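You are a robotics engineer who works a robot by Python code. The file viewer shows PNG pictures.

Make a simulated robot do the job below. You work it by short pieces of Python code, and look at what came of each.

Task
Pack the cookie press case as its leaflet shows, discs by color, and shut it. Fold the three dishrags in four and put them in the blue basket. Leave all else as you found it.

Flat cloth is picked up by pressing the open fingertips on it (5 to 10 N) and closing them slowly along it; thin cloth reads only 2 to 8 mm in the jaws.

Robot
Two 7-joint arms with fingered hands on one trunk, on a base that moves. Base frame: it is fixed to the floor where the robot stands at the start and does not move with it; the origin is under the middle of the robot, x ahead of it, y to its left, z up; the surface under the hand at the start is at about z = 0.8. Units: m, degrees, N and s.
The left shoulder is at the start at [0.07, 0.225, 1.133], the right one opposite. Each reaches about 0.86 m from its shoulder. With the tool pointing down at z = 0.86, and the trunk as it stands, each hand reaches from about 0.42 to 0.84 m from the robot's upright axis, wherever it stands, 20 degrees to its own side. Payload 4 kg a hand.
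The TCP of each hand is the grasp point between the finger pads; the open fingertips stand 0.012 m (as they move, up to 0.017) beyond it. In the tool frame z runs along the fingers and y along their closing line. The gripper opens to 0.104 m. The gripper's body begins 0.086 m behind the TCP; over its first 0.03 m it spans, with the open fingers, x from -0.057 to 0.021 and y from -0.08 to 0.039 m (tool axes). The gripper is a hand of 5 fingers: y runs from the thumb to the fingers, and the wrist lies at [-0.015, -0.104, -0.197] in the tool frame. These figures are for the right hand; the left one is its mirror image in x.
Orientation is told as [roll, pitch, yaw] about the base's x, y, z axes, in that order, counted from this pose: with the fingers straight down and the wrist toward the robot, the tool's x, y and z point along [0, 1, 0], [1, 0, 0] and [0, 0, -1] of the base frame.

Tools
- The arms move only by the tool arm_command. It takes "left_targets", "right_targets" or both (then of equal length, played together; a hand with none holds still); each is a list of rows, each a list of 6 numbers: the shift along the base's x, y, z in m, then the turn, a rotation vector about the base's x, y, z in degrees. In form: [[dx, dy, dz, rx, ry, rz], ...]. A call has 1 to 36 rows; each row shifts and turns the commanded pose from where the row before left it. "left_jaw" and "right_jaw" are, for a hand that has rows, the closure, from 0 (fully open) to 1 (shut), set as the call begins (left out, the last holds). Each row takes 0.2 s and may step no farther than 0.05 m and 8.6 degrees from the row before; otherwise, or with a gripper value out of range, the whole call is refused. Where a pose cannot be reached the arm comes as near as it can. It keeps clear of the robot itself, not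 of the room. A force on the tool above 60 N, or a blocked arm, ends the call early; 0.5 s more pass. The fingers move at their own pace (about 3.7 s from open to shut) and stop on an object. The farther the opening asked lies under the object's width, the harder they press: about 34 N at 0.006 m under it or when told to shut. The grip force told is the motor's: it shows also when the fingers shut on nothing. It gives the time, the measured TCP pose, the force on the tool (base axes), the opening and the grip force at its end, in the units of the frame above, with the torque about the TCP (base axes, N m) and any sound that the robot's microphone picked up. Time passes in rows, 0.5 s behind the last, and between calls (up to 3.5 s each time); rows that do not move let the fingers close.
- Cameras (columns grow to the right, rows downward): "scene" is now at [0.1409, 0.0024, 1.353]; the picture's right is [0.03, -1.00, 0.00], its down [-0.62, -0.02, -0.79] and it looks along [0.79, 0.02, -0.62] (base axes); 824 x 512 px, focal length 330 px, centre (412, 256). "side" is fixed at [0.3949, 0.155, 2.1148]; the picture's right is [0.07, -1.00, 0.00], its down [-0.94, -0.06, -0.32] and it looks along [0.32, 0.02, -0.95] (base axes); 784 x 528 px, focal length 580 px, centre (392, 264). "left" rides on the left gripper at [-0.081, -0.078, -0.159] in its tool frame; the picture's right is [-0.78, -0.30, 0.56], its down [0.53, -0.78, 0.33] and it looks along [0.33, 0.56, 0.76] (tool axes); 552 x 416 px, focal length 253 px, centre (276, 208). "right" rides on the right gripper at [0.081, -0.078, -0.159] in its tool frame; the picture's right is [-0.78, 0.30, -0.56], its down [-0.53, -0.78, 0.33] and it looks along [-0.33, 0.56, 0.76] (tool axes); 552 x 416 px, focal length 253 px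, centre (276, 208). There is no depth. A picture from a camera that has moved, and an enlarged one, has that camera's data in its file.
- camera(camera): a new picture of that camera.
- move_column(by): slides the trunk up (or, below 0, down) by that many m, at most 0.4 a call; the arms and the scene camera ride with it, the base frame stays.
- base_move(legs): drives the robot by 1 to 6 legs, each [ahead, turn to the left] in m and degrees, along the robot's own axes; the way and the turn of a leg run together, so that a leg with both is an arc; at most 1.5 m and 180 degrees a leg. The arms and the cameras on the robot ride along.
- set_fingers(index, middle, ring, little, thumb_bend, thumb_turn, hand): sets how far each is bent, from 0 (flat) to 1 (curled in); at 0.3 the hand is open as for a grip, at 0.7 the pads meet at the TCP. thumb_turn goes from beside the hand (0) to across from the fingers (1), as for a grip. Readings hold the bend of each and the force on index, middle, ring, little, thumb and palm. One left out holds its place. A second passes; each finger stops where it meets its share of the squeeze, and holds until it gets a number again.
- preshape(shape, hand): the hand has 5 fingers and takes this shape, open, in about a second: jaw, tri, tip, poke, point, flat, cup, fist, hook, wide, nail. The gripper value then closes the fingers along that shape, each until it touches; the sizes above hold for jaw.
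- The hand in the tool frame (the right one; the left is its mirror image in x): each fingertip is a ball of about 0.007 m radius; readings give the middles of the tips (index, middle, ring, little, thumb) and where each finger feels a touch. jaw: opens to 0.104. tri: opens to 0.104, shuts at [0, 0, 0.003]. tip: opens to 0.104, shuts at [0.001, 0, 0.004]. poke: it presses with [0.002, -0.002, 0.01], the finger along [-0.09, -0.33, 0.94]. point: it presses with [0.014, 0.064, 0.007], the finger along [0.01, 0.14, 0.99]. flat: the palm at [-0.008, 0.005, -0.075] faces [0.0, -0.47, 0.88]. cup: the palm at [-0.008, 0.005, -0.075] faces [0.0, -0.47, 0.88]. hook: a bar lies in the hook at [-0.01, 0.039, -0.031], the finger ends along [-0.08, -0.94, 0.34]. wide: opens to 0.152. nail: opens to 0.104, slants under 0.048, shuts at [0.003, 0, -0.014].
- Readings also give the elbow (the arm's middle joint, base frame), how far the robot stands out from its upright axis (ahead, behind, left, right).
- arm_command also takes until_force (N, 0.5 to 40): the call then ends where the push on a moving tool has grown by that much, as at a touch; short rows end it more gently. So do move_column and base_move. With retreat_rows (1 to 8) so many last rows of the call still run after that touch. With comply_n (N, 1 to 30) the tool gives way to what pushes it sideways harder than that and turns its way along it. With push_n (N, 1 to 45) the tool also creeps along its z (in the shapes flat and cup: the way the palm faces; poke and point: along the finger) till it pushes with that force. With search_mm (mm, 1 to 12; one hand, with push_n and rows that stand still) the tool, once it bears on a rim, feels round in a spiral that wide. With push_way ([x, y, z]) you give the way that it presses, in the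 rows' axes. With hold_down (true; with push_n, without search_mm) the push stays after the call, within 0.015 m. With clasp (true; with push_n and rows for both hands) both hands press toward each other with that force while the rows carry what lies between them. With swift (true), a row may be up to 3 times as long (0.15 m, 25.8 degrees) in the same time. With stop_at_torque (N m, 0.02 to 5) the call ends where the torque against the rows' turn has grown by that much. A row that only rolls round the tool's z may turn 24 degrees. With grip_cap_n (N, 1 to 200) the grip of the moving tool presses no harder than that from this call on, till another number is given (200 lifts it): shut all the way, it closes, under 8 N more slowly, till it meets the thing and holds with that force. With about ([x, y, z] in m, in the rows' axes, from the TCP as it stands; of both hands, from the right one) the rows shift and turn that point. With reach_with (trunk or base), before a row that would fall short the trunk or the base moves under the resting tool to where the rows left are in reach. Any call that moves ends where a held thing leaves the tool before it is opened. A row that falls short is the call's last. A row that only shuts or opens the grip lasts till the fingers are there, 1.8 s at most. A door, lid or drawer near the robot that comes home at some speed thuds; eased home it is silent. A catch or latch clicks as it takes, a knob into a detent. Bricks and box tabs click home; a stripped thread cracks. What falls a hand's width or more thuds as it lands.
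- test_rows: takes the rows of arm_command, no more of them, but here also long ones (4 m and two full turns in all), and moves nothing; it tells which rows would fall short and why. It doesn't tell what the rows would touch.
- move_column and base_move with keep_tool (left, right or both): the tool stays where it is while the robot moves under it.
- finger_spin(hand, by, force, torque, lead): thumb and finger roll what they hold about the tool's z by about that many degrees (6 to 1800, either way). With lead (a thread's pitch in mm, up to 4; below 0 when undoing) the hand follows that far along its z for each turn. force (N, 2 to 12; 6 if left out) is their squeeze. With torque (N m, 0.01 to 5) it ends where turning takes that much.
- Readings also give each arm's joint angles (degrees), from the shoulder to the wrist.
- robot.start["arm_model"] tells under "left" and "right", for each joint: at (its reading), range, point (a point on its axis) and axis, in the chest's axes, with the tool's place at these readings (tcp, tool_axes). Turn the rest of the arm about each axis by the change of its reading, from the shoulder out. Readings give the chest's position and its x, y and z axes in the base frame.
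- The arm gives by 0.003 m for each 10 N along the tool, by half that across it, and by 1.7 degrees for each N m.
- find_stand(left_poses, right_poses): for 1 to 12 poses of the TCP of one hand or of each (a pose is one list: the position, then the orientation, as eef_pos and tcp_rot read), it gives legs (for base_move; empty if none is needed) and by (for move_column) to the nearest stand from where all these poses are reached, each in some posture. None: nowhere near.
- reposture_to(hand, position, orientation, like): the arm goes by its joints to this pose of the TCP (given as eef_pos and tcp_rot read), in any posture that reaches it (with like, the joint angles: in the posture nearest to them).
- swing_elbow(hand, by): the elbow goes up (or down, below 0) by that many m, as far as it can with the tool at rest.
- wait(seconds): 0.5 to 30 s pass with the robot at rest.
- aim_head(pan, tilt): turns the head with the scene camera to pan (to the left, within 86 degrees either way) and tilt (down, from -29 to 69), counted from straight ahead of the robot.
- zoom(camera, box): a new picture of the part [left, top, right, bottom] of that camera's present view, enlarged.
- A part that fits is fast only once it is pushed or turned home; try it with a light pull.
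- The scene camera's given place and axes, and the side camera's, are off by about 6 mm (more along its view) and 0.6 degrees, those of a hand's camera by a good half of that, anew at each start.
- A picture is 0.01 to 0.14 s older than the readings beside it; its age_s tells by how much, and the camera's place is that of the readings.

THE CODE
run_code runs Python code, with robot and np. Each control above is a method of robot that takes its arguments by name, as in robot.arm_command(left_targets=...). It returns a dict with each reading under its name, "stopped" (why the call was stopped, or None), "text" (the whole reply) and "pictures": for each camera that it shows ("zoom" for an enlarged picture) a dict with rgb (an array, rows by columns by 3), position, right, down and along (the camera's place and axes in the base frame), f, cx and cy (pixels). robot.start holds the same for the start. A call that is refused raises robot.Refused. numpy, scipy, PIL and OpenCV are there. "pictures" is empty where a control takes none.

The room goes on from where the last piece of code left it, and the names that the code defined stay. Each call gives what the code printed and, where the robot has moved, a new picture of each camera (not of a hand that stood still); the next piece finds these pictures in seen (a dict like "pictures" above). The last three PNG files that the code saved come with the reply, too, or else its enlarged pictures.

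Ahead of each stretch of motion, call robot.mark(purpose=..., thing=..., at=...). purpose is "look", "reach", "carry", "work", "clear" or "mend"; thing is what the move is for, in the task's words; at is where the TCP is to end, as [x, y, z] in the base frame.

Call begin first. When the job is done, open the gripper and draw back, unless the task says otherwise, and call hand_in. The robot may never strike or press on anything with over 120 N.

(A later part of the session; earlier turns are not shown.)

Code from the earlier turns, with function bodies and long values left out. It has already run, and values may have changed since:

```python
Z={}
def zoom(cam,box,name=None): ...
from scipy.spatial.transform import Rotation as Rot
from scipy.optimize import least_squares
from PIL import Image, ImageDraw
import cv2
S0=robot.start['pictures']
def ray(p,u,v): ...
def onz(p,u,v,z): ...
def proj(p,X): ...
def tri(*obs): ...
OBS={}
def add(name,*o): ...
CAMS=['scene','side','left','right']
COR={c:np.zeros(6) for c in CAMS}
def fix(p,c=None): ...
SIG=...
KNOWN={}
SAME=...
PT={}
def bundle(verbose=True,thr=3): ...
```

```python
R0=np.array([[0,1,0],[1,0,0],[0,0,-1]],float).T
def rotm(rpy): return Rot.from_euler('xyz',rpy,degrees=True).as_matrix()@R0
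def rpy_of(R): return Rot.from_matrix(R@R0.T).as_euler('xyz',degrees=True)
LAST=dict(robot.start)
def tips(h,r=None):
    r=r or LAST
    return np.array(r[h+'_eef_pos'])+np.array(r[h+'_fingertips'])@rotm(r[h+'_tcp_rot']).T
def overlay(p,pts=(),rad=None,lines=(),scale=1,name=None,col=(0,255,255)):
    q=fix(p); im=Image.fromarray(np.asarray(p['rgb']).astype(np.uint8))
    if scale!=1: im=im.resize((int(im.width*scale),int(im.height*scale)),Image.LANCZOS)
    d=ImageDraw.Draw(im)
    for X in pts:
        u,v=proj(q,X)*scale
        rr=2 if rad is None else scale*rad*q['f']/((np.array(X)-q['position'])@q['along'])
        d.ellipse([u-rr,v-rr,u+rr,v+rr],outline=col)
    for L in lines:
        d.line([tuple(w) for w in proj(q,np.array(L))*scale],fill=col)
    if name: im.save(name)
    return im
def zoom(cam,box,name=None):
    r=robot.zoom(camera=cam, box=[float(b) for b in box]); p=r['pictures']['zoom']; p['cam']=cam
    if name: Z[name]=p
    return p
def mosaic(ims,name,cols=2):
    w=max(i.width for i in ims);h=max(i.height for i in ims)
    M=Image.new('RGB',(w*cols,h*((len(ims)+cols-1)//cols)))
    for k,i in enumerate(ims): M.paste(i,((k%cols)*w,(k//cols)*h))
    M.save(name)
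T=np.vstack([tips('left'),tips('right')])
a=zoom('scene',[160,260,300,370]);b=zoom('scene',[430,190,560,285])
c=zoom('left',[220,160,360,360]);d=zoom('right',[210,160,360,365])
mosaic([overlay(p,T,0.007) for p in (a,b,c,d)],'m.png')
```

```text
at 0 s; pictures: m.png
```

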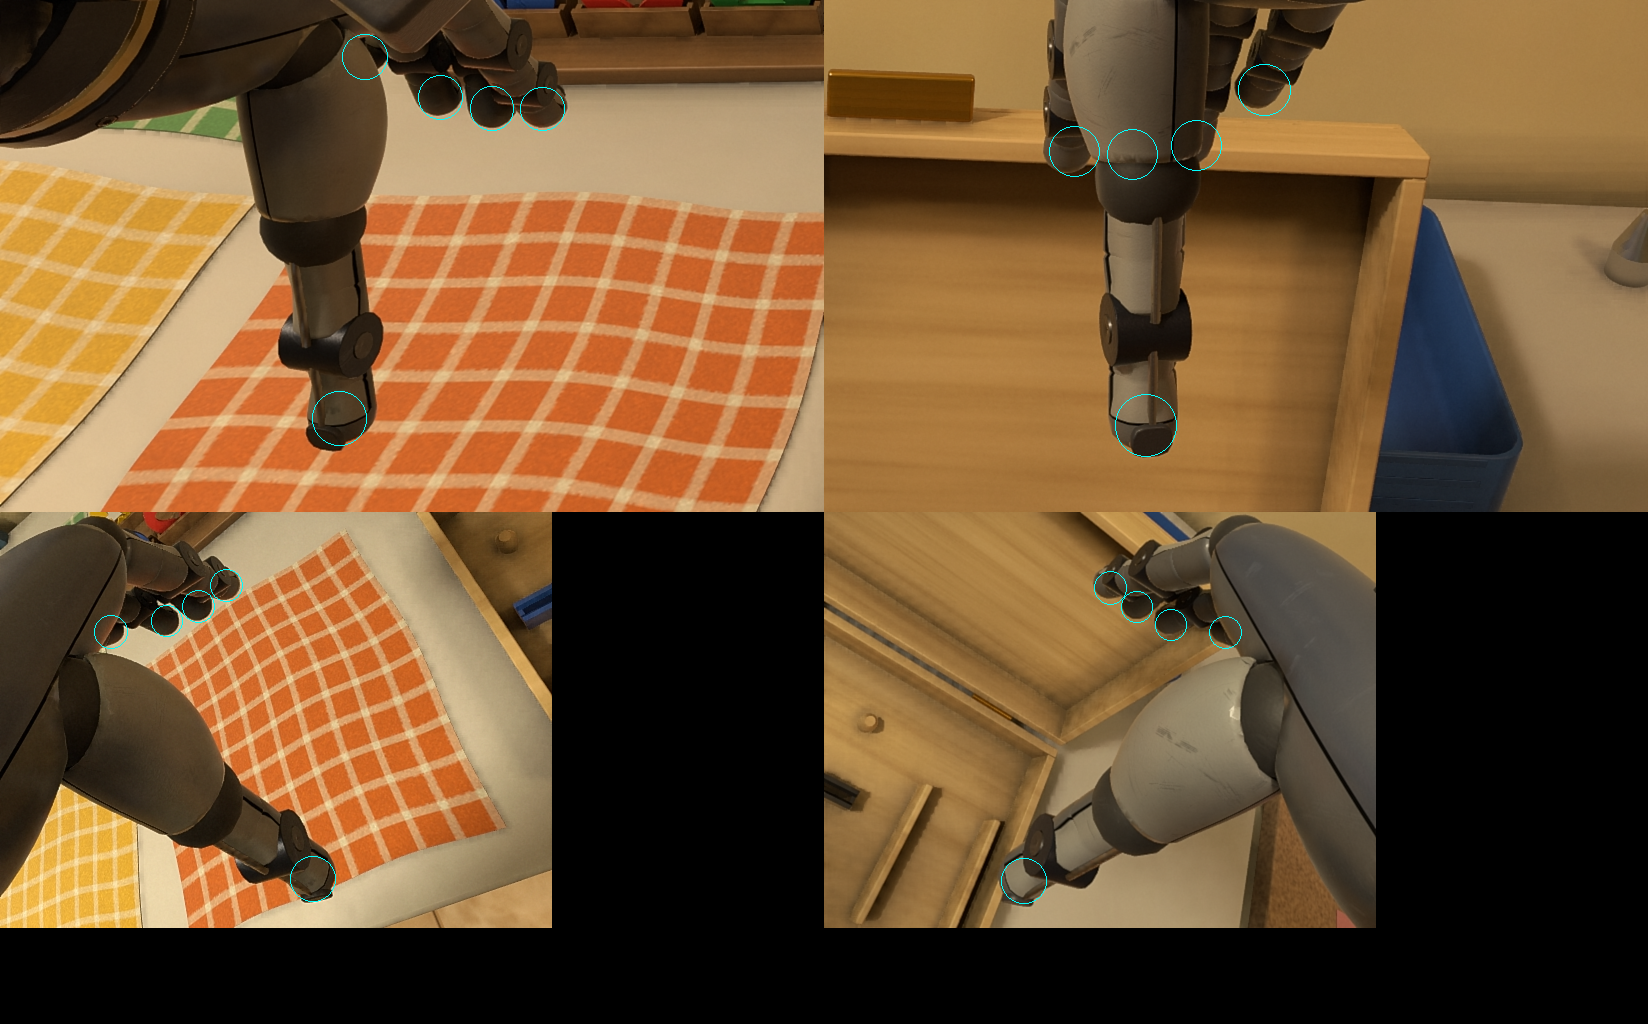

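```python
F=lambda k: fix(Z[k])
TZ=0.795
def T2(*o): 
    X,e=tri(*[(F(k),u,v) for k,u,v in o]); return X,e
print('table corners',[onz(F('0side'),u,v,TZ) for u,v in [(57,448),(128,188),(683,229),(696,500)]],onz(F('0scene'),741,478,TZ),onz(F('0scene'),10,426,TZ))
print('noz bases',[onz(F('noz_sd'),u,v,TZ+0.008) for u,v in [(186,78),(545,147),(600,365),(598,443)]])
print('noz4 tip',onz(F('noz_sd'),192,66,0.8362),T2(('noz_sd',192,66),('lid_r',510,333)))
print('basket FR rim',T2(('noz_sc',155,285),('noz_sd',413,372)),'BR rim',T2(('noz_sc',74,67),('noz_sd',411,139)))
print('press base',onz(F('press_sd'),336,320,TZ),onz(F('press_sd'),273,320,TZ),onz(F('press_sd'),338,380,TZ))
print('press top centre',T2(('lid_sc',245,131),('lid_r',357,130)))
print('press top L,R',onz(F('press_sd'),291,205,0.92),onz(F('press_sd'),431,210,0.92))
print('ribs', T2(('case_sc',571,214),('c_r',239,129),('case_sd',531,250)),T2(('case_sc',584,390),('c_r',160,285),('case_sd',527,430)),T2(('case_sc',690,221),('c_r',319,171)),T2(('case_sc',719,398),('c_r',254,327)))
print('rib foot',onz(F('case_sc'),583,409,0.803))
print('shelf',T2(('0scene',316,131),('0side',364,199)),T2(('0scene',105,129),('0side',122,178)),T2(('0scene',324,113),('0side',369,132)))
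print('tab',T2(('lid_sc',354,146),('lid_sd',338,158),('lid_r',404,265)),T2(('lid_sc',455,150),('lid_sd',437,168),('lid_r',485,335)))
print('hinge',T2(('case_sc',222,74),('case_sd',185,74),('b_r',260,106)))
print('floor', T2(('case_sc',148,118),('b_r',140,90)))
zoom("side",[330,460,520,528]);zoom("left",[400,280,552,416]);zoom("scene",[0,400,824,512])
```

```text
table corners [array([0.3741, 0.8824, 0.795 ]), array([1.0015, 0.8649, 0.795 ]), array([ 0.9882, -0.5197,  0.795 ]), array([ 0.367 , -0.4907,  0.795 ])] [ 0.326 -0.492  0.795] [0.3622 0.6587 0.795 ]
noz bases [array([ 0.9644, -0.1424,  0.803 ]), array([ 0.9239, -0.4364,  0.803 ]), array([ 0.7427, -0.466 ,  0.803 ]), array([ 0.6803, -0.4593,  0.803 ])]
noz4 tip [ 0.961  -0.1398  0.8362] (array([ 0.9607, -0.1409,  0.8366]), array([0.0012, 0.0012]))
basket FR rim (array([ 0.7148, -0.3023,  0.8496]), array([0.0002, 0.0002])) BR rim (array([ 0.9061, -0.3121,  0.8453]), array([0.0007, 0.0007]))
press base [0.9102 0.0744 0.795 ] [0.9082 0.102  0.795 ] [0.8823 0.0723 0.795 ]
press top centre (array([0.9576, 0.0793, 0.8991]), array([0.0005, 0.0005]))
press top L,R [0.9097 0.1022 0.92  ] [0.9115 0.046  0.92  ]
ribs (array([ 0.5089, -0.1068,  0.8256]), array([0.001 , 0.0013, 0.0004])) (array([ 0.4121, -0.1048,  0.8207]), array([0.0009, 0.0004, 0.0012])) (array([ 0.506 , -0.1717,  0.8269]), array([0.0007, 0.0007])) (array([ 0.4088, -0.1686,  0.8241]), array([0.0005, 0.0005]))
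rib foot [ 0.4115 -0.1056  0.803 ]
shelf (array([0.8665, 0.2358, 1.1135]), array([0.006, 0.006])) (array([0.8786, 0.7147, 1.1059]), array([0.001, 0.001])) (array([1.0104, 0.2454, 1.1128]), array([0.0012, 0.0012]))
tab (array([ 0.6725, -0.0027,  1.0507]), array([0.0007, 0.0006, 0.0012])) (array([ 0.6706, -0.0524,  1.0508]), array([0.0005, 0.0004, 0.0009]))
hinge (array([0.5937, 0.096 , 0.837 ]), array([0.    , 0.0002, 0.0003]))
floor (array([0.5858, 0.1436, 0.8032]), array([0.0001, 0.0001]))
at 0 s; pictures: 036_zoom.png, 037_zoom.png, 038_zoom.png
```

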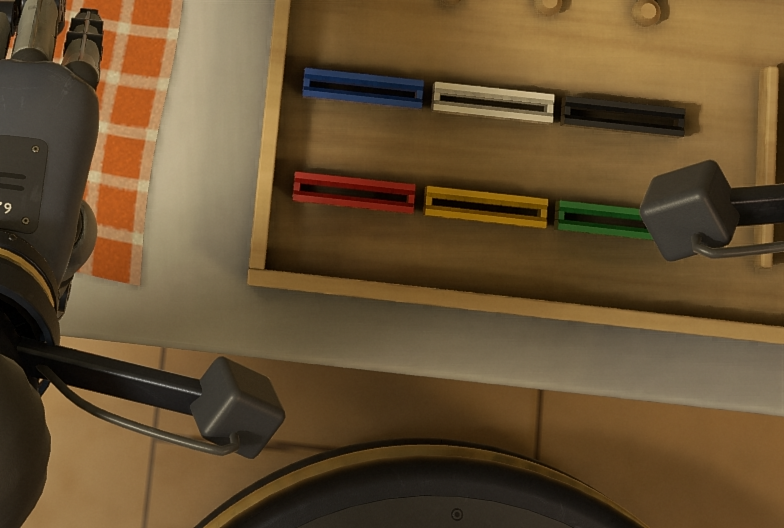

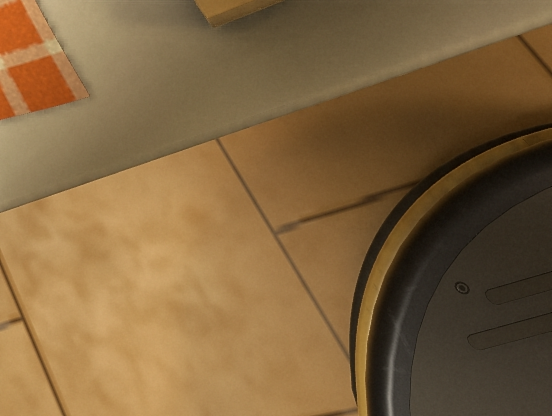

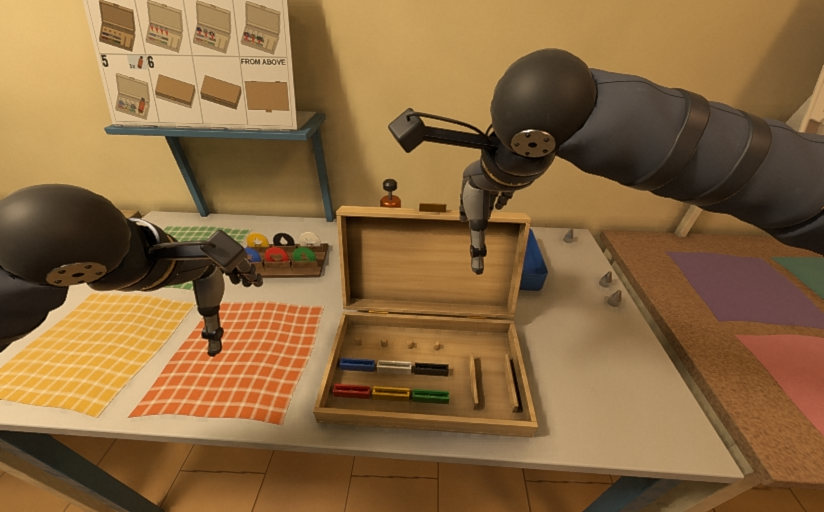

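```python
AM=robot.start['arm_model']
for h in AM:
    for k in ('at','range','point','axis','tcp','tool_axes'): AM[h][k]=np.array(AM[h][k],float)
    AM[h]['axis']/=np.linalg.norm(AM[h]['axis'],axis=1)[:,None]
def rodr(a,t):
    K=np.array([[0,-a[2],a[1]],[a[2],0,-a[0]],[-a[1],a[0],0]]);return np.eye(3)+np.sin(t)*K+(1-np.cos(t))*K@K
def fk(h,q):
    m=AM[h];R=np.eye(3);t=np.zeros(3);pts=[];ax=[]
    for i in range(7):
        p=m['point'][i];a=m['axis'][i]
        pts.append(R@p+t);ax.append(R@a)
        Ri=rodr(a,np.radians(q[i]-m['at'][i]))
        t=R@(p-Ri@p)+t;R=R@Ri
    return R@m['tcp']+t,R@m['tool_axes'].T,np.array(pts),np.array(ax)
for h in AM:
    p,R,pts,ax=fk(h,np.zeros(7));print(h,p,'\n',pts,'\n',ax,'\n',R)
def Ry(a): return Rot.from_euler('y',a,degrees=True).as_matrix()
def Rz(a): return Rot.from_euler('z',a,degrees=True).as_matrix()
def Rx(a): return Rot.from_euler('x',a,degrees=True).as_matrix()
for nm,p,R in [('n4',[0.963,-0.141,0.806],Ry(-30)@Rz(90)@R0),('n4b',[0.963,-0.141,0.806],R0),('n3',[0.923,-0.436,0.806],R0),('n1',[0.68,-0.459,0.806],R0),('n2',[0.742,-0.465,0.806],R0)]:
    r=robot.find_stand(right_poses=[list(p)+list(rpy_of(R))]);print(nm,r['text'])
r=robot.find_stand(left_poses=[[0.93,0.75,0.8,0,0,0]]);print(r['text'])
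r=robot.find_stand(left_poses=[[1.2,0.2,0.85,0,0,0]]);print(r['text'])
```

```text
left [ 0.0347  0.21   -0.8602] 
 [[ 0.0698  0.1549  0.0001]
 [ 0.0698  0.2249  0.0001]
 [ 0.0698  0.2249 -0.0989]
 [ 0.0899  0.2249 -0.3299]
 [ 0.0699  0.2249 -0.4291]
 [ 0.07    0.225  -0.6399]
 [ 0.07    0.225  -0.6948]] 
 [[ 0.     -1.     -0.0001]
 [ 1.     -0.      0.0001]
 [-0.0001 -0.0001  1.    ]
 [-0.     -1.     -0.0002]
 [-0.0002 -0.0002  1.    ]
 [ 0.     -1.     -0.0002]
 [-0.0003 -0.0002  1.    ]] 
 [[-0.0001  0.7988 -0.6016]
 [ 1.      0.0002  0.0002]
 [ 0.0003 -0.6016 -0.7988]]
right [ 0.0345 -0.21   -0.8603] 
 [[ 0.0698 -0.1551  0.0001]
 [ 0.0698 -0.2251  0.0001]
 [ 0.0698 -0.225  -0.099 ]
 [ 0.0898 -0.225  -0.3299]
 [ 0.0698 -0.225  -0.4291]
 [ 0.0698 -0.2249 -0.6399]
 [ 0.0698 -0.225  -0.6949]] 
 [[ 0.     -1.     -0.0001]
 [-1.      0.     -0.0002]
 [ 0.0002  0.0002 -1.    ]
 [ 0.0001 -1.     -0.0002]
 [ 0.0001  0.0001 -1.    ]
 [ 0.     -1.     -0.0001]
 [ 0.0001  0.0001 -1.    ]] 
 [[ 0.0001  0.7987 -0.6017]
 [ 1.      0.      0.0001]
 [ 0.0001 -0.6017 -0.7987]]
n4 legs: [[0.375, 0.0]]
by: 0.0
n4b legs: [[0.3, 0.0]]
by: 0.0
n3 legs: [[0.0, -14.0], [0.3092, 0.0], [0.0, 14.0]]
by: 0.0
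n1 legs: [[0.075, 0.0]]
by: 0.0
n2 legs: [[0.15, 0.0]]
by: 0.0
legs: [[0.0, 31.0], [0.4373, 0.0], [0.0, -31.0]]
by: 0.0
legs: None
by: None
at 0 s; pictures: scene, side
```

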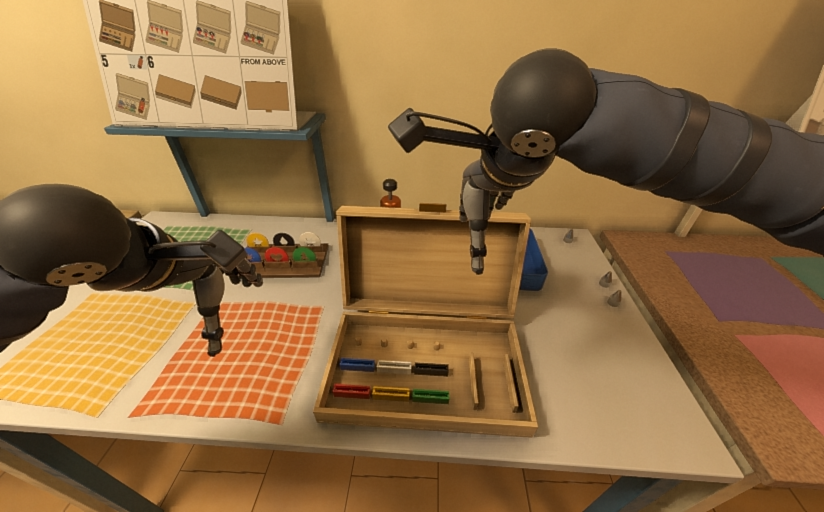

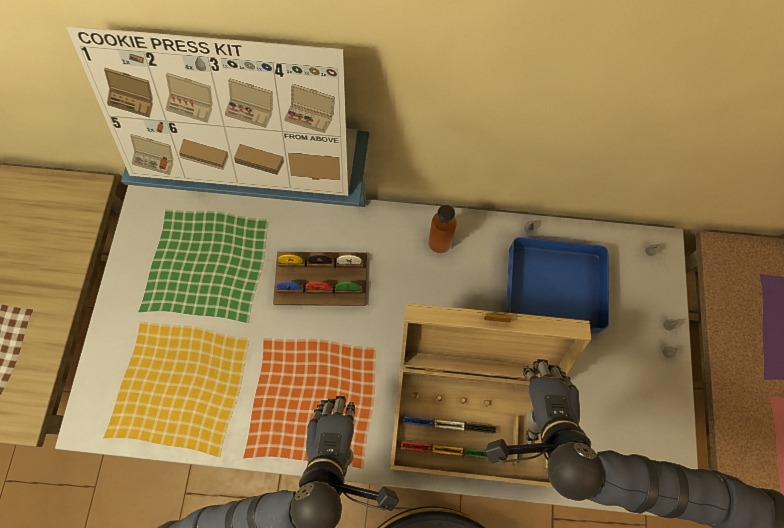

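```python
def rv(Ra,Rb): return np.degrees(Rot.from_matrix(Rb@Ra.T).as_rotvec())
p0=np.array(LAST['right_eef_pos']);Rr=rotm(LAST['right_tcp_rot'])
for z in (0.95,0.78,0.6):
    Rt=Ry(30)@Rz(90)@R0
    rows=[list(np.array([0.35,0.0,z])-p0)+list(rv(Rr,Rt))]+[[-0.02,0,0,0,0,0]]*18
    r=robot.test_rows(right_targets=rows);print(z,r['text'],'\n')
print(r.keys())
```

```text
0.95 right hand would fall short: row 11, 12, 13, 14, 15, 16, 17, 18, 19 (row 11: joint 4 at its end (1 is at the shoulder); short by 0.011 m and 0.0 degrees; the last pose is in reach with the trunk moved by 0.25 m; with reach_with the robot looks for a place from which the rows are in reach)
right fingertips at the last pose, as now bent (base frame): [[-0.017, 0.058, 0.951], [-0.003, 0.059, 0.941], [0.014, 0.059, 0.936], [0.037, 0.057, 0.945], [-0.011, -0.059, 0.948]] 

0.78 right hand would fall short: row 16, 17, 18, 19 (row 16: the arm would meet the robot's body; short by 0.021 m and 0.0 degrees; the last pose is in reach with the trunk moved by 0.05 m; with reach_with the robot looks for a place from which the rows are in reach)
right fingertips at the last pose, as now bent (base frame): [[-0.017, 0.058, 0.781], [-0.003, 0.059, 0.771], [0.014, 0.059, 0.766], [0.037, 0.057, 0.775], [-0.011, -0.059, 0.778]] 

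0.6 every row is in reach
right fingertips at the last pose, as now bent (base frame): [[-0.017, 0.058, 0.601], [-0.003, 0.059, 0.591], [0.014, 0.059, 0.586], [0.037, 0.057, 0.595], [-0.011, -0.059, 0.598]] 

dict_keys(['stopped', 'text', 'every row is in reach', 'right fingertips at the last pose, as now bent (base frame)', 'pictures'])
at 0 s; pictures: scene, side
```

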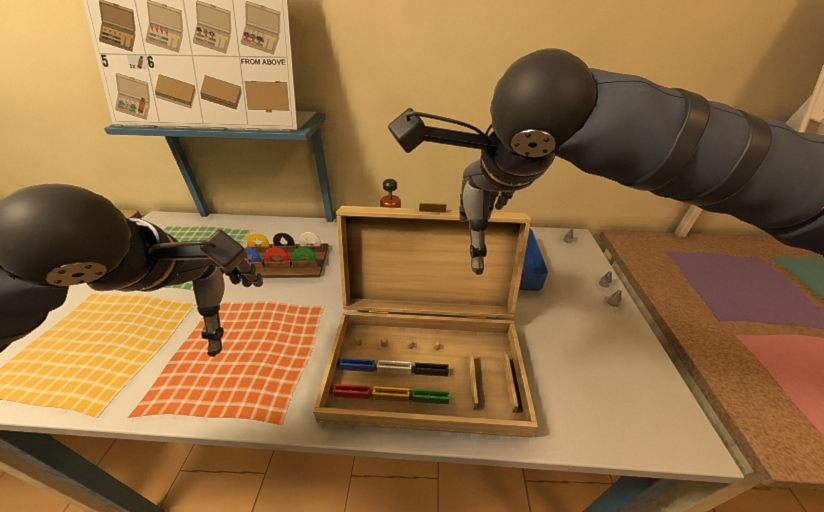

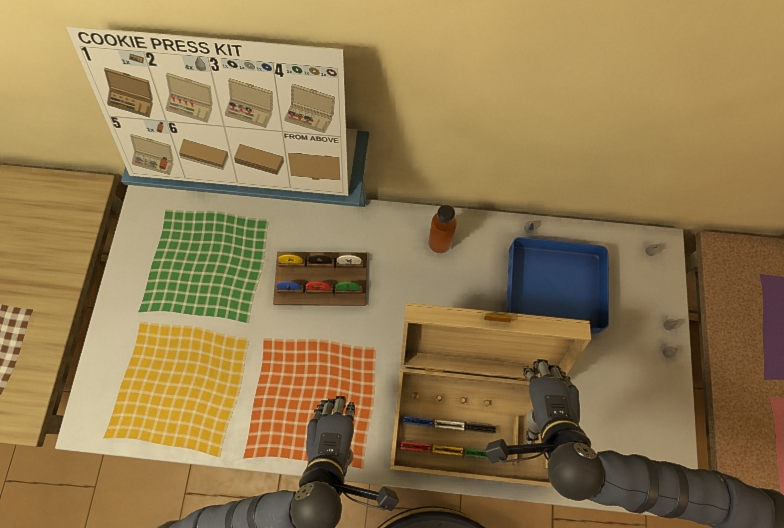

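```python
import re
def probe(h,start,Rt,step,n):
    p0=np.array(LAST[h+'_eef_pos']);Rr=rotm(LAST[h+'_tcp_rot'])
    rows=[list(np.array(start)-p0)+list(rv(Rr,Rt))]+[list(step)+[0,0,0]]*n
    r=robot.test_rows(**{h+'_targets':rows}); t=r['text'].split('\n')[0]
    m=re.search(r'row (\d+)',t)
    if m:
        k=int(m.group(1)); print(start,'stop at',np.array(start)+np.array(step)*(k-1),t[t.find('('):][:110])
    else: print(start,'all ok')
for z in (0.55,0.6,0.65,0.7,0.75):
    probe('right',[0.2,0,z],Ry(30)@Rz(90)@R0,[-0.01,0,0],35)
# hand level, pointing left, under the trunk, rising
Rl=Rx(80)@Rz(90)@R0
print(Rl)
for x in (-0.05,0.0,0.05,0.1,0.15,0.2,0.25):
    probe('right',[x,0.0,0.7],Rl,[0,0,0.01],35)
```

```text
[0.2, 0, 0.55] stop at [-0.05  0.    0.55] (row 26: the arm would meet the robot's body; short by 0.009 m and 0.0 degrees; no clear posture reaches the l
[0.2, 0, 0.6] stop at [-0.05  0.    0.6 ] (row 26: the arm would meet the robot's body; short by 0.009 m and 0.0 degrees; no clear posture reaches the l
[0.2, 0, 0.65] stop at [-0.05  0.    0.65] (row 26: the arm would meet the robot's body; short by 0.009 m and 0.0 degrees; no clear posture reaches the l
[0.2, 0, 0.7] stop at [-0.05  0.    0.7 ] (row 26: the arm would meet the robot's body; short by 0.009 m and 0.0 degrees; no clear posture reaches the l
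[0.2, 0, 0.75] stop at [0.03 0.   0.75] (row 18: the arm would meet the robot's body; short by 0.011 m and 0.0 degrees; no clear posture reaches the l
[[-1.      0.      0.    ]
 [ 0.      0.1736  0.9848]
 [ 0.      0.9848 -0.1736]]
[-0.05, 0.0, 0.7] stop at [-0.05  0.    0.7 ] (row 1: joint 4 at its end (1 is at the shoulder); short by 0.568 m and 95.0 degrees; the last pose is in reac
[0.0, 0.0, 0.7] stop at [0.  0.  0.7] (row 1: joint 4 at its end (1 is at the shoulder); short by 0.529 m and 94.0 degrees; the last pose is in reac
[0.05, 0.0, 0.7] stop at [0.05 0.   0.7 ] (row 1: joint 4 at its end (1 is at the shoulder); short by 0.49 m and 93.0 degrees; the last pose is in reach
[0.1, 0.0, 0.7] stop at [0.1 0.  0.7] (row 1: joint 4 at its end (1 is at the shoulder); short by 0.452 m and 91.0 degrees; the last pose is in reac
[0.15, 0.0, 0.7] stop at [0.15 0.   0.7 ] (row 1: joint 4 at its end (1 is at the shoulder); short by 0.416 m and 89.0 degrees; the last pose is in reac
[0.2, 0.0, 0.7] stop at [0.2 0.  0.7] (row 1: joint 4 at its end (1 is at the shoulder); short by 0.38 m and 87.0 degrees; the last pose is in reach
[0.25, 0.0, 0.7] stop at [0.25 0.   0.7 ] (row 1: joint 4 at its end (1 is at the shoulder); short by 0.342 m and 83.0 degrees; another posture of the a
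at 0 s; pictures: scene, side
```

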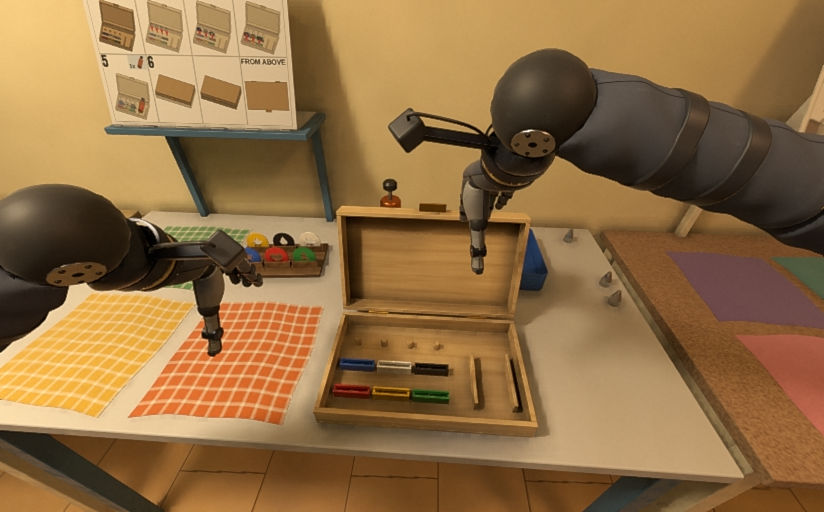

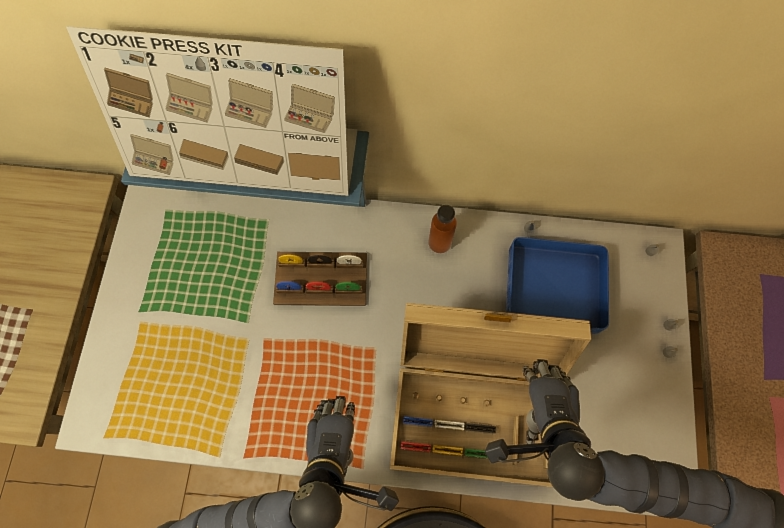

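```python
def axis_h(k,u,v,xy):
    o,d=ray(F(k),u,v); t=((np.array(xy)-o[:2])@d[:2])/(d[:2]@d[:2]); return o+d*t
PRESS=np.array([0.911,0.0747])
print('barrel top',axis_h('lid_r',357,130,PRESS),axis_h('lid_sc',245,132,PRESS))
for nm,k,uv,xy in [('noz cyl top near','noz_sc',(482,424),(0.679-0.0108,-0.4577+0.0095)),('noz foot','noz_sc',(478,446),(0.679-0.0108,-0.4577+0.0095))]:
    print(nm,axis_h(k,*uv,xy))
print('noz width',np.linalg.norm(onz(F('noz_sc'),447,420,0.8)-onz(F('noz_sc'),512,428,0.8)))
print('basket',[onz(F('noz_sd'),u,v,0.848) for u,v in [(140,108),(417,135),(419,378),(130,330)]])
print('basket foot',onz(F('noz_sc'),122,366,TZ),onz(F('noz_sd'),126,140,TZ))
# room as oriented boxes: centre, R, half sizes
CY=np.degrees(np.arctan2(*(PT['caseBL']-PT['caseFL'])[[1,0]]));print('case yaw',CY, np.degrees(np.arctan2(*(PT['caseBR']-PT['caseBL'])[[0,1]])))
CY=-1.9
RC=Rz(CY); CC=(PT['caseBL']+PT['caseBR']+PT['caseFL']+PT['caseFR'])/4; print(CC)
def cpt(x,y,z): return np.array([CC[0],CC[1],0])+RC@np.array([x,y,z])
HINGE=cpt(0.1065,0,0.8365)
dl=(PT['lidTL']+PT['lidTR'])/2-HINGE; print('lid',dl,np.linalg.norm(dl),np.degrees(np.arctan2(dl[2],-dl[0])))
def lidbox(ang):
    R=RC@Ry(ang)
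    return (HINGE+R@np.array([-0.1075,0,0.0195]),R,np.array([0.1055,0.176,0.0195]))
ROOM={'table':(np.array([0.672,0.18,0.77]),Rz(-1.9),np.array([0.322,0.69,0.025])),
 'cork':(np.array([0.66,-0.93,0.78]),Rz(-1.9),np.array([0.35,0.39,0.025])),
 'wall':(np.array([1.105,0,1.2]),Rz(-0.6),np.array([0.1,2,1.2])),
 'lid':lidbox(105.5),
 'cF':(cpt(-0.1012,0,0.8145),RC,np.array([0.004,0.176,0.02])),'cB':(cpt(0.1012,0,0.8145),RC,np.array([0.004,0.176,0.02])),
 'cL':(cpt(0,0.172,0.8145),RC,np.array([0.105,0.004,0.02])),'cR':(cpt(0,-0.172,0.8145),RC,np.array([0.105,0.004,0.02])),
 'shelf':(np.array([0.94,0.476,1.10]),Rz(0),np.array([0.074,0.245,0.014])),
 'leaf':(np.array([0.92,0.5,1.3]),Rz(0),np.array([0.05,0.24,0.19])),
 'postR':(np.array([0.965,0.26,0.94]),Rz(0),np.array([0.04,0.012,0.15])),
 'postL':(np.array([0.965,0.69,0.94]),Rz(0),np.array([0.04,0.012,0.15])),
 'press':(np.array([*PRESS,0.887]),Rz(0),np.array([0.028,0.028,0.092])),
 'bkF':(np.array([0.708,-0.198,0.822]),Rz(-2),np.array([0.004,0.112,0.027])),'bkB':(np.array([0.912,-0.205,0.822]),Rz(-2),np.array([0.004,0.112,0.027])),
 'bkL':(np.array([0.814,-0.093,0.822]),Rz(-2),np.array([0.104,0.004,0.027])),'bkR':(np.array([0.806,-0.31,0.822]),Rz(-2),np.array([0.104,0.004,0.027])),
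 'rack':(np.array([0.797,0.348,0.835]),Rz(3),np.array([0.045,0.104,0.035]))}
def boxlines(b):
    c,R,hs=b;L=[]
    import itertools
    for ax in range(3):
        for s in itertools.product([-1,1],repeat=2):
            a=np.insert(np.array(s,float),ax,-1);bb=np.insert(np.array(s,float),ax,1)
            L.append([c+R@(a*hs),c+R@(bb*hs)])
    return L
L=[l for k,b in ROOM.items() if k not in('wall','cork') for l in boxlines(b)]
overlay(S0['side'],lines=L,scale=1.8,name='m1.png');overlay(S0['scene'],lines=L,scale=1.8,name='m2.png')
```

```text
barrel top [0.9113 0.0725 0.9295] [0.911  0.0752 0.9244]
noz cyl top near [ 0.6668 -0.4499  0.8112]
noz foot [ 0.6648 -0.4522  0.7985]
noz width 0.029045309817738212
basket [array([ 0.9163, -0.0953,  0.848 ]), array([ 0.9088, -0.3152,  0.848 ]), array([ 0.7109, -0.307 ,  0.848 ]), array([ 0.7328, -0.0882,  0.848 ])]
basket foot [ 0.7155 -0.3008  0.795 ] [ 0.9087 -0.0943  0.795 ]
case yaw -1.9383697196591283 -178.21561199294337
[ 0.4831 -0.0214  0.8343]
lid [ 0.0568 -0.0012  0.2046] 0.21232264388728778 105.50598419086762
at 0 s; pictures: m1.png, m2.png
```

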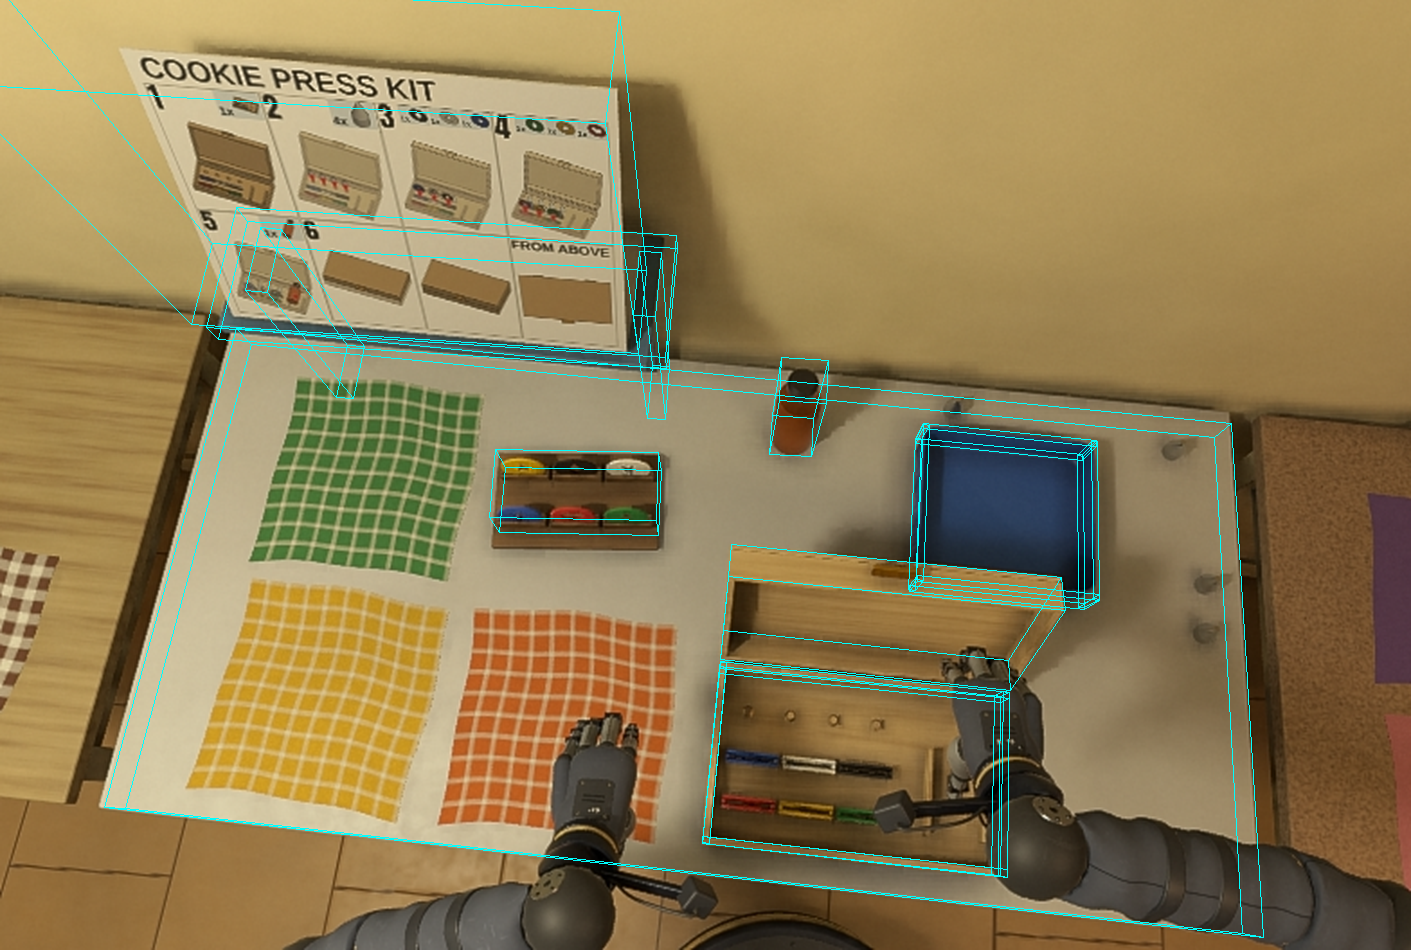

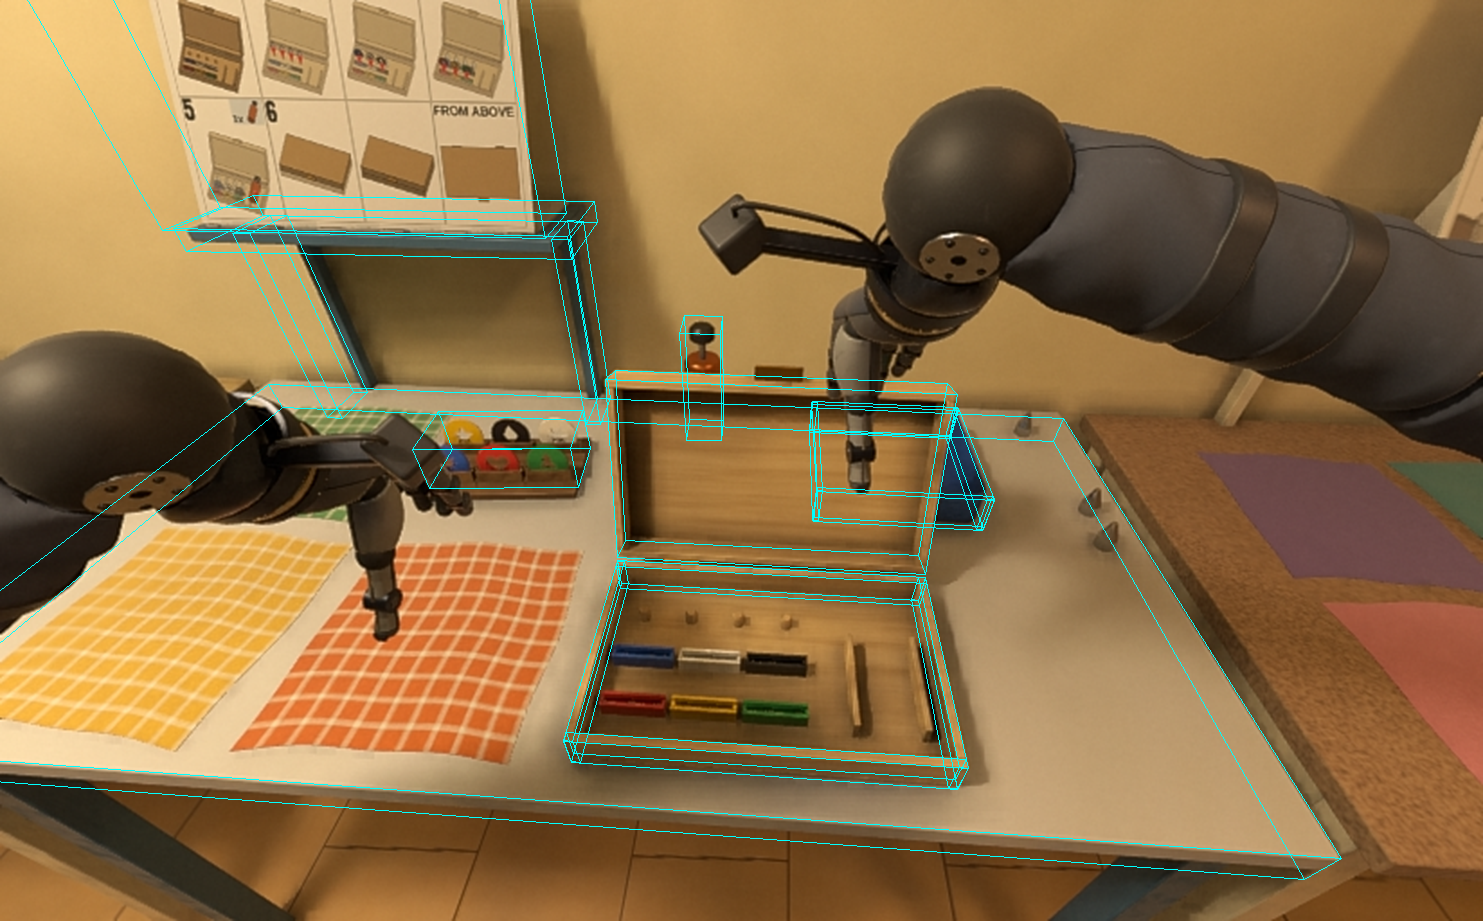

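```python
SG={'left':1,'right':-1}
SH={h:np.array([0.0698,0.225*SG[h],0]) for h in SG}
FK0={h:fk(h,np.zeros(7)) for h in SG}
WT={h:FK0[h][1].T@(FK0[h][2][5]-FK0[h][0]) for h in SG}
_q4=np.linspace(7.2,150,600)
def _w(q4): return np.array([0.02,0,-0.33])+Ry(-q4)@np.array([-0.02,0,-0.31])
_d=np.array([np.linalg.norm(_w(q)) for q in _q4])
def ik(h,p,R,sw):
    """chest frame; sw: elbow angle, 0=down, 90=outward, 180=up. returns list of q"""
    s=SG[h];W=p+R@WT[h]-SH[h];d=np.linalg.norm(W)
    if d>_d[0] or d<_d[-1]: return []
    q4=np.interp(-d,-_d,_q4);w0=_w(q4);n0=w0/np.linalg.norm(w0)
    e0=np.array([0.02,0,-0.33]);e0=e0-n0*(e0@n0);e0/=np.linalg.norm(e0)
    n=W/d;dn=np.array([0,0,-1.])+n*n[2];dn/=np.linalg.norm(dn)
    out=np.cross(n,dn)*s
    e=dn*np.cos(np.radians(sw))+out*np.sin(np.radians(sw))
    R3=np.array([n,e,np.cross(n,e)]).T@np.array([n0,e0,np.cross(n0,e0)])
    a,b,c=Rot.from_matrix(R3).as_euler('YXZ',degrees=True)
    Rw=(R3@Ry(-q4)).T@R@FK0[h][1].T
    d5,d6,d7=Rot.from_matrix(Rw).as_euler('ZYZ',degrees=True)
    wrap=lambda x:(x+180)%360-180
    out=[]
    for (aa,bb,cc) in ((a,b,c),(a+180,180-b,c+180)):
        for (e5,e6,e7) in ((d5,d6,d7),(d5+180,-d6,d7+180)):
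            out.append(wrap(np.array([-aa,s*bb,s*cc,q4,s*e5,-e6,s*e7])))
    return out
def lim_margin(h,q): r=AM[h]['range'];return np.minimum(q-r[:,0],r[:,1]-q)
def swivel(h,q):
    p,R,pts,ax=fk(h,q);W=pts[5]-SH[h];n=W/np.linalg.norm(W);dn=np.array([0,0,-1.])+n*n[2];dn/=np.linalg.norm(dn)
    out=np.cross(n,dn)*SG[h];e=pts[3]-SH[h];return np.degrees(np.arctan2(e@out,e@dn))
for h in SG:
    q=AM[h]['at'];p,R,_,_=fk(h,q);sw=swivel(h,q);print(h,sw,ik(h,p,R,sw)[0],q)
def seg(a,b,r0,r1=None,n=4):
    r1=r0 if r1 is None else r1
    return [list(np.array(a)*(1-t)+np.array(b)*t)+[r0*(1-t)+r1*t] for t in np.linspace(0,1,n)]
def hand_sph(h,w,shape='tip'):
    y=w/2+0.007;k=w/0.104;S=[]
    for i,(x,zt) in enumerate([(0.006,0.003),(-0.011,0.004),(-0.028,0.0),(-0.043,-0.015)]):
        if shape=='tip' and i>0 or shape=='tri' and i>1:
            S+=seg([x,0.025,-0.07],[x,0.02,-0.025],0.011,n=3);continue
        kn=[x+0.003,0.036+0.018*k,zt-0.036]
        S+=seg([x,y,zt],kn,0.0075,0.0105)+seg(kn,[x+0.003,0.026,-0.078],0.0105,0.012,n=3)
    kn=[0,-0.03-0.022*k,-0.04]
    S+=seg([0,-y,0.003],kn,0.008,0.011)+seg(kn,[0,-0.04,-0.10],0.013,0.02)
    for x in (0.002,-0.036): S+=seg([x,0.016,-0.09],[x*0.6-0.006,-0.05,-0.135],0.022,0.026)
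    S+=seg([-0.015,-0.05,-0.15],[-0.015,-0.104,-0.197],0.036,0.042,n=3)
    S+=[[0.086,-0.085,-0.17,0.022]]+seg([0.07,-0.085,-0.17],[0.02,-0.085,-0.17],0.012,n=3)
    S=np.array(S)
    if h=='left': S[:,0]*=-1
    return S
def clear(S,skip=(),room=None):
    best=(9,None)
    for k,(c,R,hs) in (room or ROOM).items():
        if k in skip: continue
        q=np.abs((S[:,:3]-c)@R)-hs
        d=np.linalg.norm(np.maximum(q,0),axis=1)+np.minimum(q.max(axis=1),0)-S[:,3]
        if d.min()<best[0]: best=(round(float(d.min()),4),k,int(d.argmin()))
    return best
def hand_world(h,p,R,w,shape='tip'):
    S=hand_sph(h,w,shape);S[:,:3]=S[:,:3]@R.T+p;return S
def arm_world(h,q,chest,Rc):
    p,R,pts,ax=fk(h,q)
    S=np.array(seg(SH[h],pts[3],0.06,0.052,8)+seg(pts[3],pts[5],0.052,0.042,10));S[:,:3]=S[:,:3]@Rc.T+chest;return S
def trunk(chest,Rc): return {'trunk':(chest+Rc@np.array([0.0,0,-0.05]),Rc,np.array([0.13,0.14,0.15])),'head':(chest+Rc@np.array([0.05,0,0.22]),Rc,np.array([0.1,0.09,0.12]))}
def scan(h,p,R,stand,w=0.04,shape='tip',sws=range(0,161,10),mm=3,skip=('table',),wsign=-1):
    chest=np.array([stand[0],stand[1],stand[3]]);Rc=Rz(stand[2]);res=[]
    H=hand_world(h,np.array(p),R,w,shape);hc=clear(H,skip);tc=clear(H,room=trunk(chest,Rc))
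    for sw in sws:
        for q in ik(h,Rc.T@(np.array(p)-chest),Rc.T@R,sw):
            if lim_margin(h,q).min()>mm and (wsign==0 or q[5]*wsign>0):
                A=arm_world(h,q,chest,Rc);res.append((sw,q,clear(A),clear(A[8:],room=trunk(chest,Rc))))
    return hc,tc,res
def show(nm,h,p,R,stand,**k):
    hc,tc,res=scan(h,p,R,stand,**k)
    print(nm,'hand',hc,'self',tc[0],' '.join(f"{sw}:{1000*min(c[0],t[0]):.0f}" for sw,q,c,t in res), ('q4=%.0f'%res[0][1][3]) if res else '')
NZ=[np.array(x) for x in ([0.6793,-0.4582],[0.7418,-0.4648],[0.9228,-0.4352],[0.9627,-0.1412])]
for yaw in (0,30,45,60,75,90):
  for tilt in (0,15,30):
    R=Rz(yaw)@Rx(-tilt)@R0   # lean about the pinch line, top toward the index side
    R=Rz(yaw)@Rx(-tilt)@R0
    H=hand_world('right',np.array([*NZ[3],0.809]),R,0.042)
    print(yaw,tilt,R[:,2],clear(H,room={'w':ROOM['wall']}),clear(H,('wall','table')))
```

```text
left 62.120048778051896 [  57.8089   59.3232  -32.4046  137.9918   64.4488 -105.4782   58.5469] [  57.75   59.34  -32.37  138.     64.42 -105.47   58.53]
right 88.03475129648557 [104.7844  32.8492 -77.3154 112.7529  72.9578 -97.2474  76.772 ] [104.77  32.85 -77.32 112.77  72.94 -97.24  76.78]
0 0 [ 0.  0. -1.] (-0.0129, 'w', 3) (-0.0074, 'bkB', 20)
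0 15 [ 0.     -0.2588 -0.9659] (-0.0128, 'w', 3) (-0.0078, 'bkB', 20)
0 30 [ 0.    -0.5   -0.866] (-0.0127, 'w', 3) (-0.0081, 'bkB', 20)
30 0 [ 0.  0. -1.] (-0.0136, 'w', 13) (-0.0015, 'bkB', 20)
30 15 [ 0.1294 -0.2241 -0.9659] (-0.0053, 'w', 15) (-0.007, 'bkB', 20)
30 30 [ 0.25  -0.433 -0.866] (0.0, 'w', 15) (-0.0121, 'bkB', 20)
45 0 [ 0.  0. -1.] (-0.0184, 'w', 13) (0.0049, 'bkB', 20)
45 15 [ 0.183  -0.183  -0.9659] (-0.0092, 'w', 15) (-0.0026, 'bkB', 20)
45 30 [ 0.3536 -0.3536 -0.866 ] (-0.0019, 'w', 15) (-0.0097, 'bkB', 20)
60 0 [ 0.  0. -1.] (-0.0204, 'w', 28) (0.0132, 'bkB', 20)
60 15 [ 0.2241 -0.1294 -0.9659] (-0.0106, 'w', 15) (0.004, 'bkB', 20)
60 30 [ 0.433 -0.25  -0.866] (-0.0016, 'w', 15) (-0.0045, 'bkB', 20)
75 0 [ 0.  0. -1.] (-0.02, 'w', 28) (0.0227, 'bkB', 20)
75 15 [ 0.25   -0.067  -0.9659] (-0.0091, 'w', 15) (0.0119, 'bkB', 21)
75 30 [ 0.483  -0.1294 -0.866 ] (0.0009, 'w', 15) (-0.0018, 'bkB', 21)
90 0 [ 0.  0. -1.] (-0.0173, 'w', 34) (0.0234, 'bkB', 3)
90 15 [ 0.2588 -0.     -0.9659] (-0.005, 'w', 15) (0.0119, 'bkB', 5)
90 30 [ 0.5   -0.    -0.866] (0.0053, 'w', 15) (-0.0028, 'bkB', 5)
at 0 s; pictures: none, as the robot has not moved
```

```python
from scipy import ndimage as ndi
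def warp(p,G):
    q=fix(p);uv=proj(q,G.reshape(-1,3)).reshape(*G.shape[:2],2).astype(np.float32)
    return cv2.remap(np.asarray(p['rgb']).astype(np.float32),uv[...,0],uv[...,1],cv2.INTER_LINEAR)
def avgzoom(cam,box,n=4):
    ps=[zoom(cam,box) for _ in range(n)];p=dict(ps[0]);p['rgb']=np.mean([x['rgb'] for x in ps],axis=0);return p
wa=avgzoom('scene',[290,20,480,200]);wb=avgzoom('side',[350,20,620,220]);wc=avgzoom('right',[230,0,552,200])
def wallgrid(x0,y0,y1,z0,z1,res=0.002):
    ys=np.arange(y1,y0,-res);zs=np.arange(z1,z0,-res);Y,Zz=np.meshgrid(ys,zs);return np.stack([x0+0.0105*Y,Y,Zz],-1)
def hp(a): g=np.log(a.mean(2)+1);return ndi.gaussian_filter(g,2)-ndi.gaussian_filter(g,9)
for x0 in np.arange(0.99,1.06,0.005):
    G=wallgrid(x0,-0.02,0.2,1.04,1.25);a=hp(warp(wa,G))[8:-8,8:-8];b=hp(warp(wb,G))[8:-8,8:-8]
    G=wallgrid(x0,-0.32,-0.02,0.92,1.06);c=hp(warp(wc,G))[8:-8,8:-8];d=hp(warp(wb,G))[8:-8,8:-8]
    print(round(x0,3),round(np.corrcoef(a.ravel(),b.ravel())[0,1],3),round(np.corrcoef(c.ravel(),d.ravel())[0,1],3))
G=wallgrid(1.015,-0.35,0.3,0.8,1.35)
ims=[Image.fromarray(np.clip(128+hp(warp(w,G))*8000,0,255).astype(np.uint8)).convert('RGB') for w in (wa,wb,wc)]
mosaic(ims,'m.png',3)
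zoom('side',[660,200,760,280])
```

```text
0.99 0.206 0.161
0.995 0.202 0.143
1.0 0.201 0.131
1.005 0.198 0.124
1.01 0.193 0.118
1.015 0.182 0.106
1.02 0.174 0.086
1.025 0.17 0.059
1.03 0.168 0.033
1.035 0.162 0.004
1.04 0.152 -0.019
1.045 0.134 -0.037
1.05 0.113 -0.051
1.055 0.096 -0.063
1.06 0.083 -0.073
at 0 s; pictures: m.png
```

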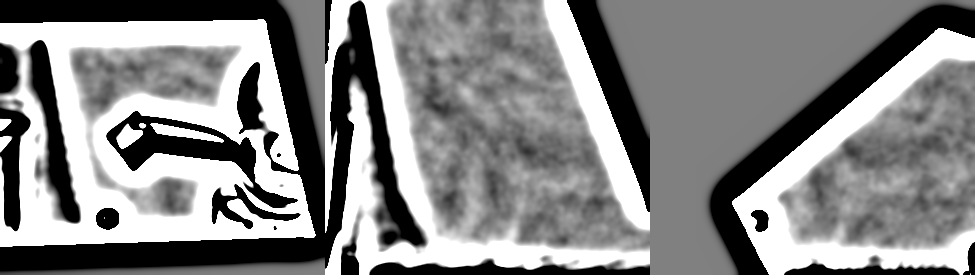

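```python
wa=avgzoom('scene',[320,0,500,110]);wb=avgzoom('side',[370,0,620,200]);wc=avgzoom('right',[250,0,552,170])
def hpm(a,m):
    g=np.log(a.mean(2)+1)*m;w1=ndi.gaussian_filter(m*1.,1.5);w2=ndi.gaussian_filter(m*1.,7)
    return ndi.gaussian_filter(g,1.5)/(w1+1e-6)-ndi.gaussian_filter(g,7)/(w2+1e-6)
def cc(p1,p2,G):
    a=warp(p1,G);b=warp(p2,G)
    m=(a[...,0]>0.8*np.percentile(a[...,0],80))&(b[...,0]>0.8*np.percentile(b[...,0],80));m=ndi.binary_erosion(m,iterations=4)
    m2=ndi.binary_erosion(m,iterations=10)
    return round(np.corrcoef(hpm(a,m)[m2],hpm(b,m)[m2])[0,1],3),int(m2.sum())
for x0 in np.arange(0.99,1.09,0.005):
    print(round(x0,3),cc(wa,wb,wallgrid(x0,-0.15,0.1,1.12,1.32)),cc(wc,wb,wallgrid(x0,-0.35,0.0,0.88,1.15)))
p=zoom('side',[660,200,760,280]);overlay(p,name='m.png')
```

```text
0.99 (np.float64(-0.259), 6689) (np.float64(0.019), 11903)
0.995 (np.float64(-0.192), 6753) (np.float64(0.111), 12638)
1.0 (np.float64(-0.067), 6822) (np.float64(0.224), 13223)
1.005 (np.float64(0.104), 6884) (np.float64(0.393), 13647)
1.01 (np.float64(0.356), 6931) (np.float64(0.609), 13910)
1.015 (np.float64(0.585), 6957) (np.float64(0.764), 14009)
1.02 (np.float64(0.757), 6965) (np.float64(0.68), 13991)
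1.025 (np.float64(0.671), 6971) (np.float64(0.431), 13967)
1.03 (np.float64(0.381), 6975) (np.float64(0.235), 13945)
1.035 (np.float64(0.112), 6980) (np.float64(0.17), 13921)
1.04 (np.float64(-0.071), 6984) (np.float64(0.14), 13896)
1.045 (np.float64(-0.16), 6984) (np.float64(0.084), 13870)
1.05 (np.float64(-0.201), 6984) (np.float64(0.0), 13843)
1.055 (np.float64(-0.159), 6984) (np.float64(-0.075), 13816)
1.06 (np.float64(-0.072), 6984) (np.float64(-0.112), 13787)
1.065 (np.float64(0.005), 6984) (np.float64(-0.116), 13757)
1.07 (np.float64(0.065), 6984) (np.float64(-0.1), 13725)
1.075 (np.float64(0.101), 6984) (np.float64(-0.074), 13695)
1.08 (np.float64(0.121), 6984) (np.float64(-0.072), 13663)
1.085 (np.float64(0.13), 6984) (np.float64(-0.096), 13631)
1.09 (np.float64(0.152), 6984) (np.float64(-0.11), 13596)
at 0 s; pictures: m.png
```

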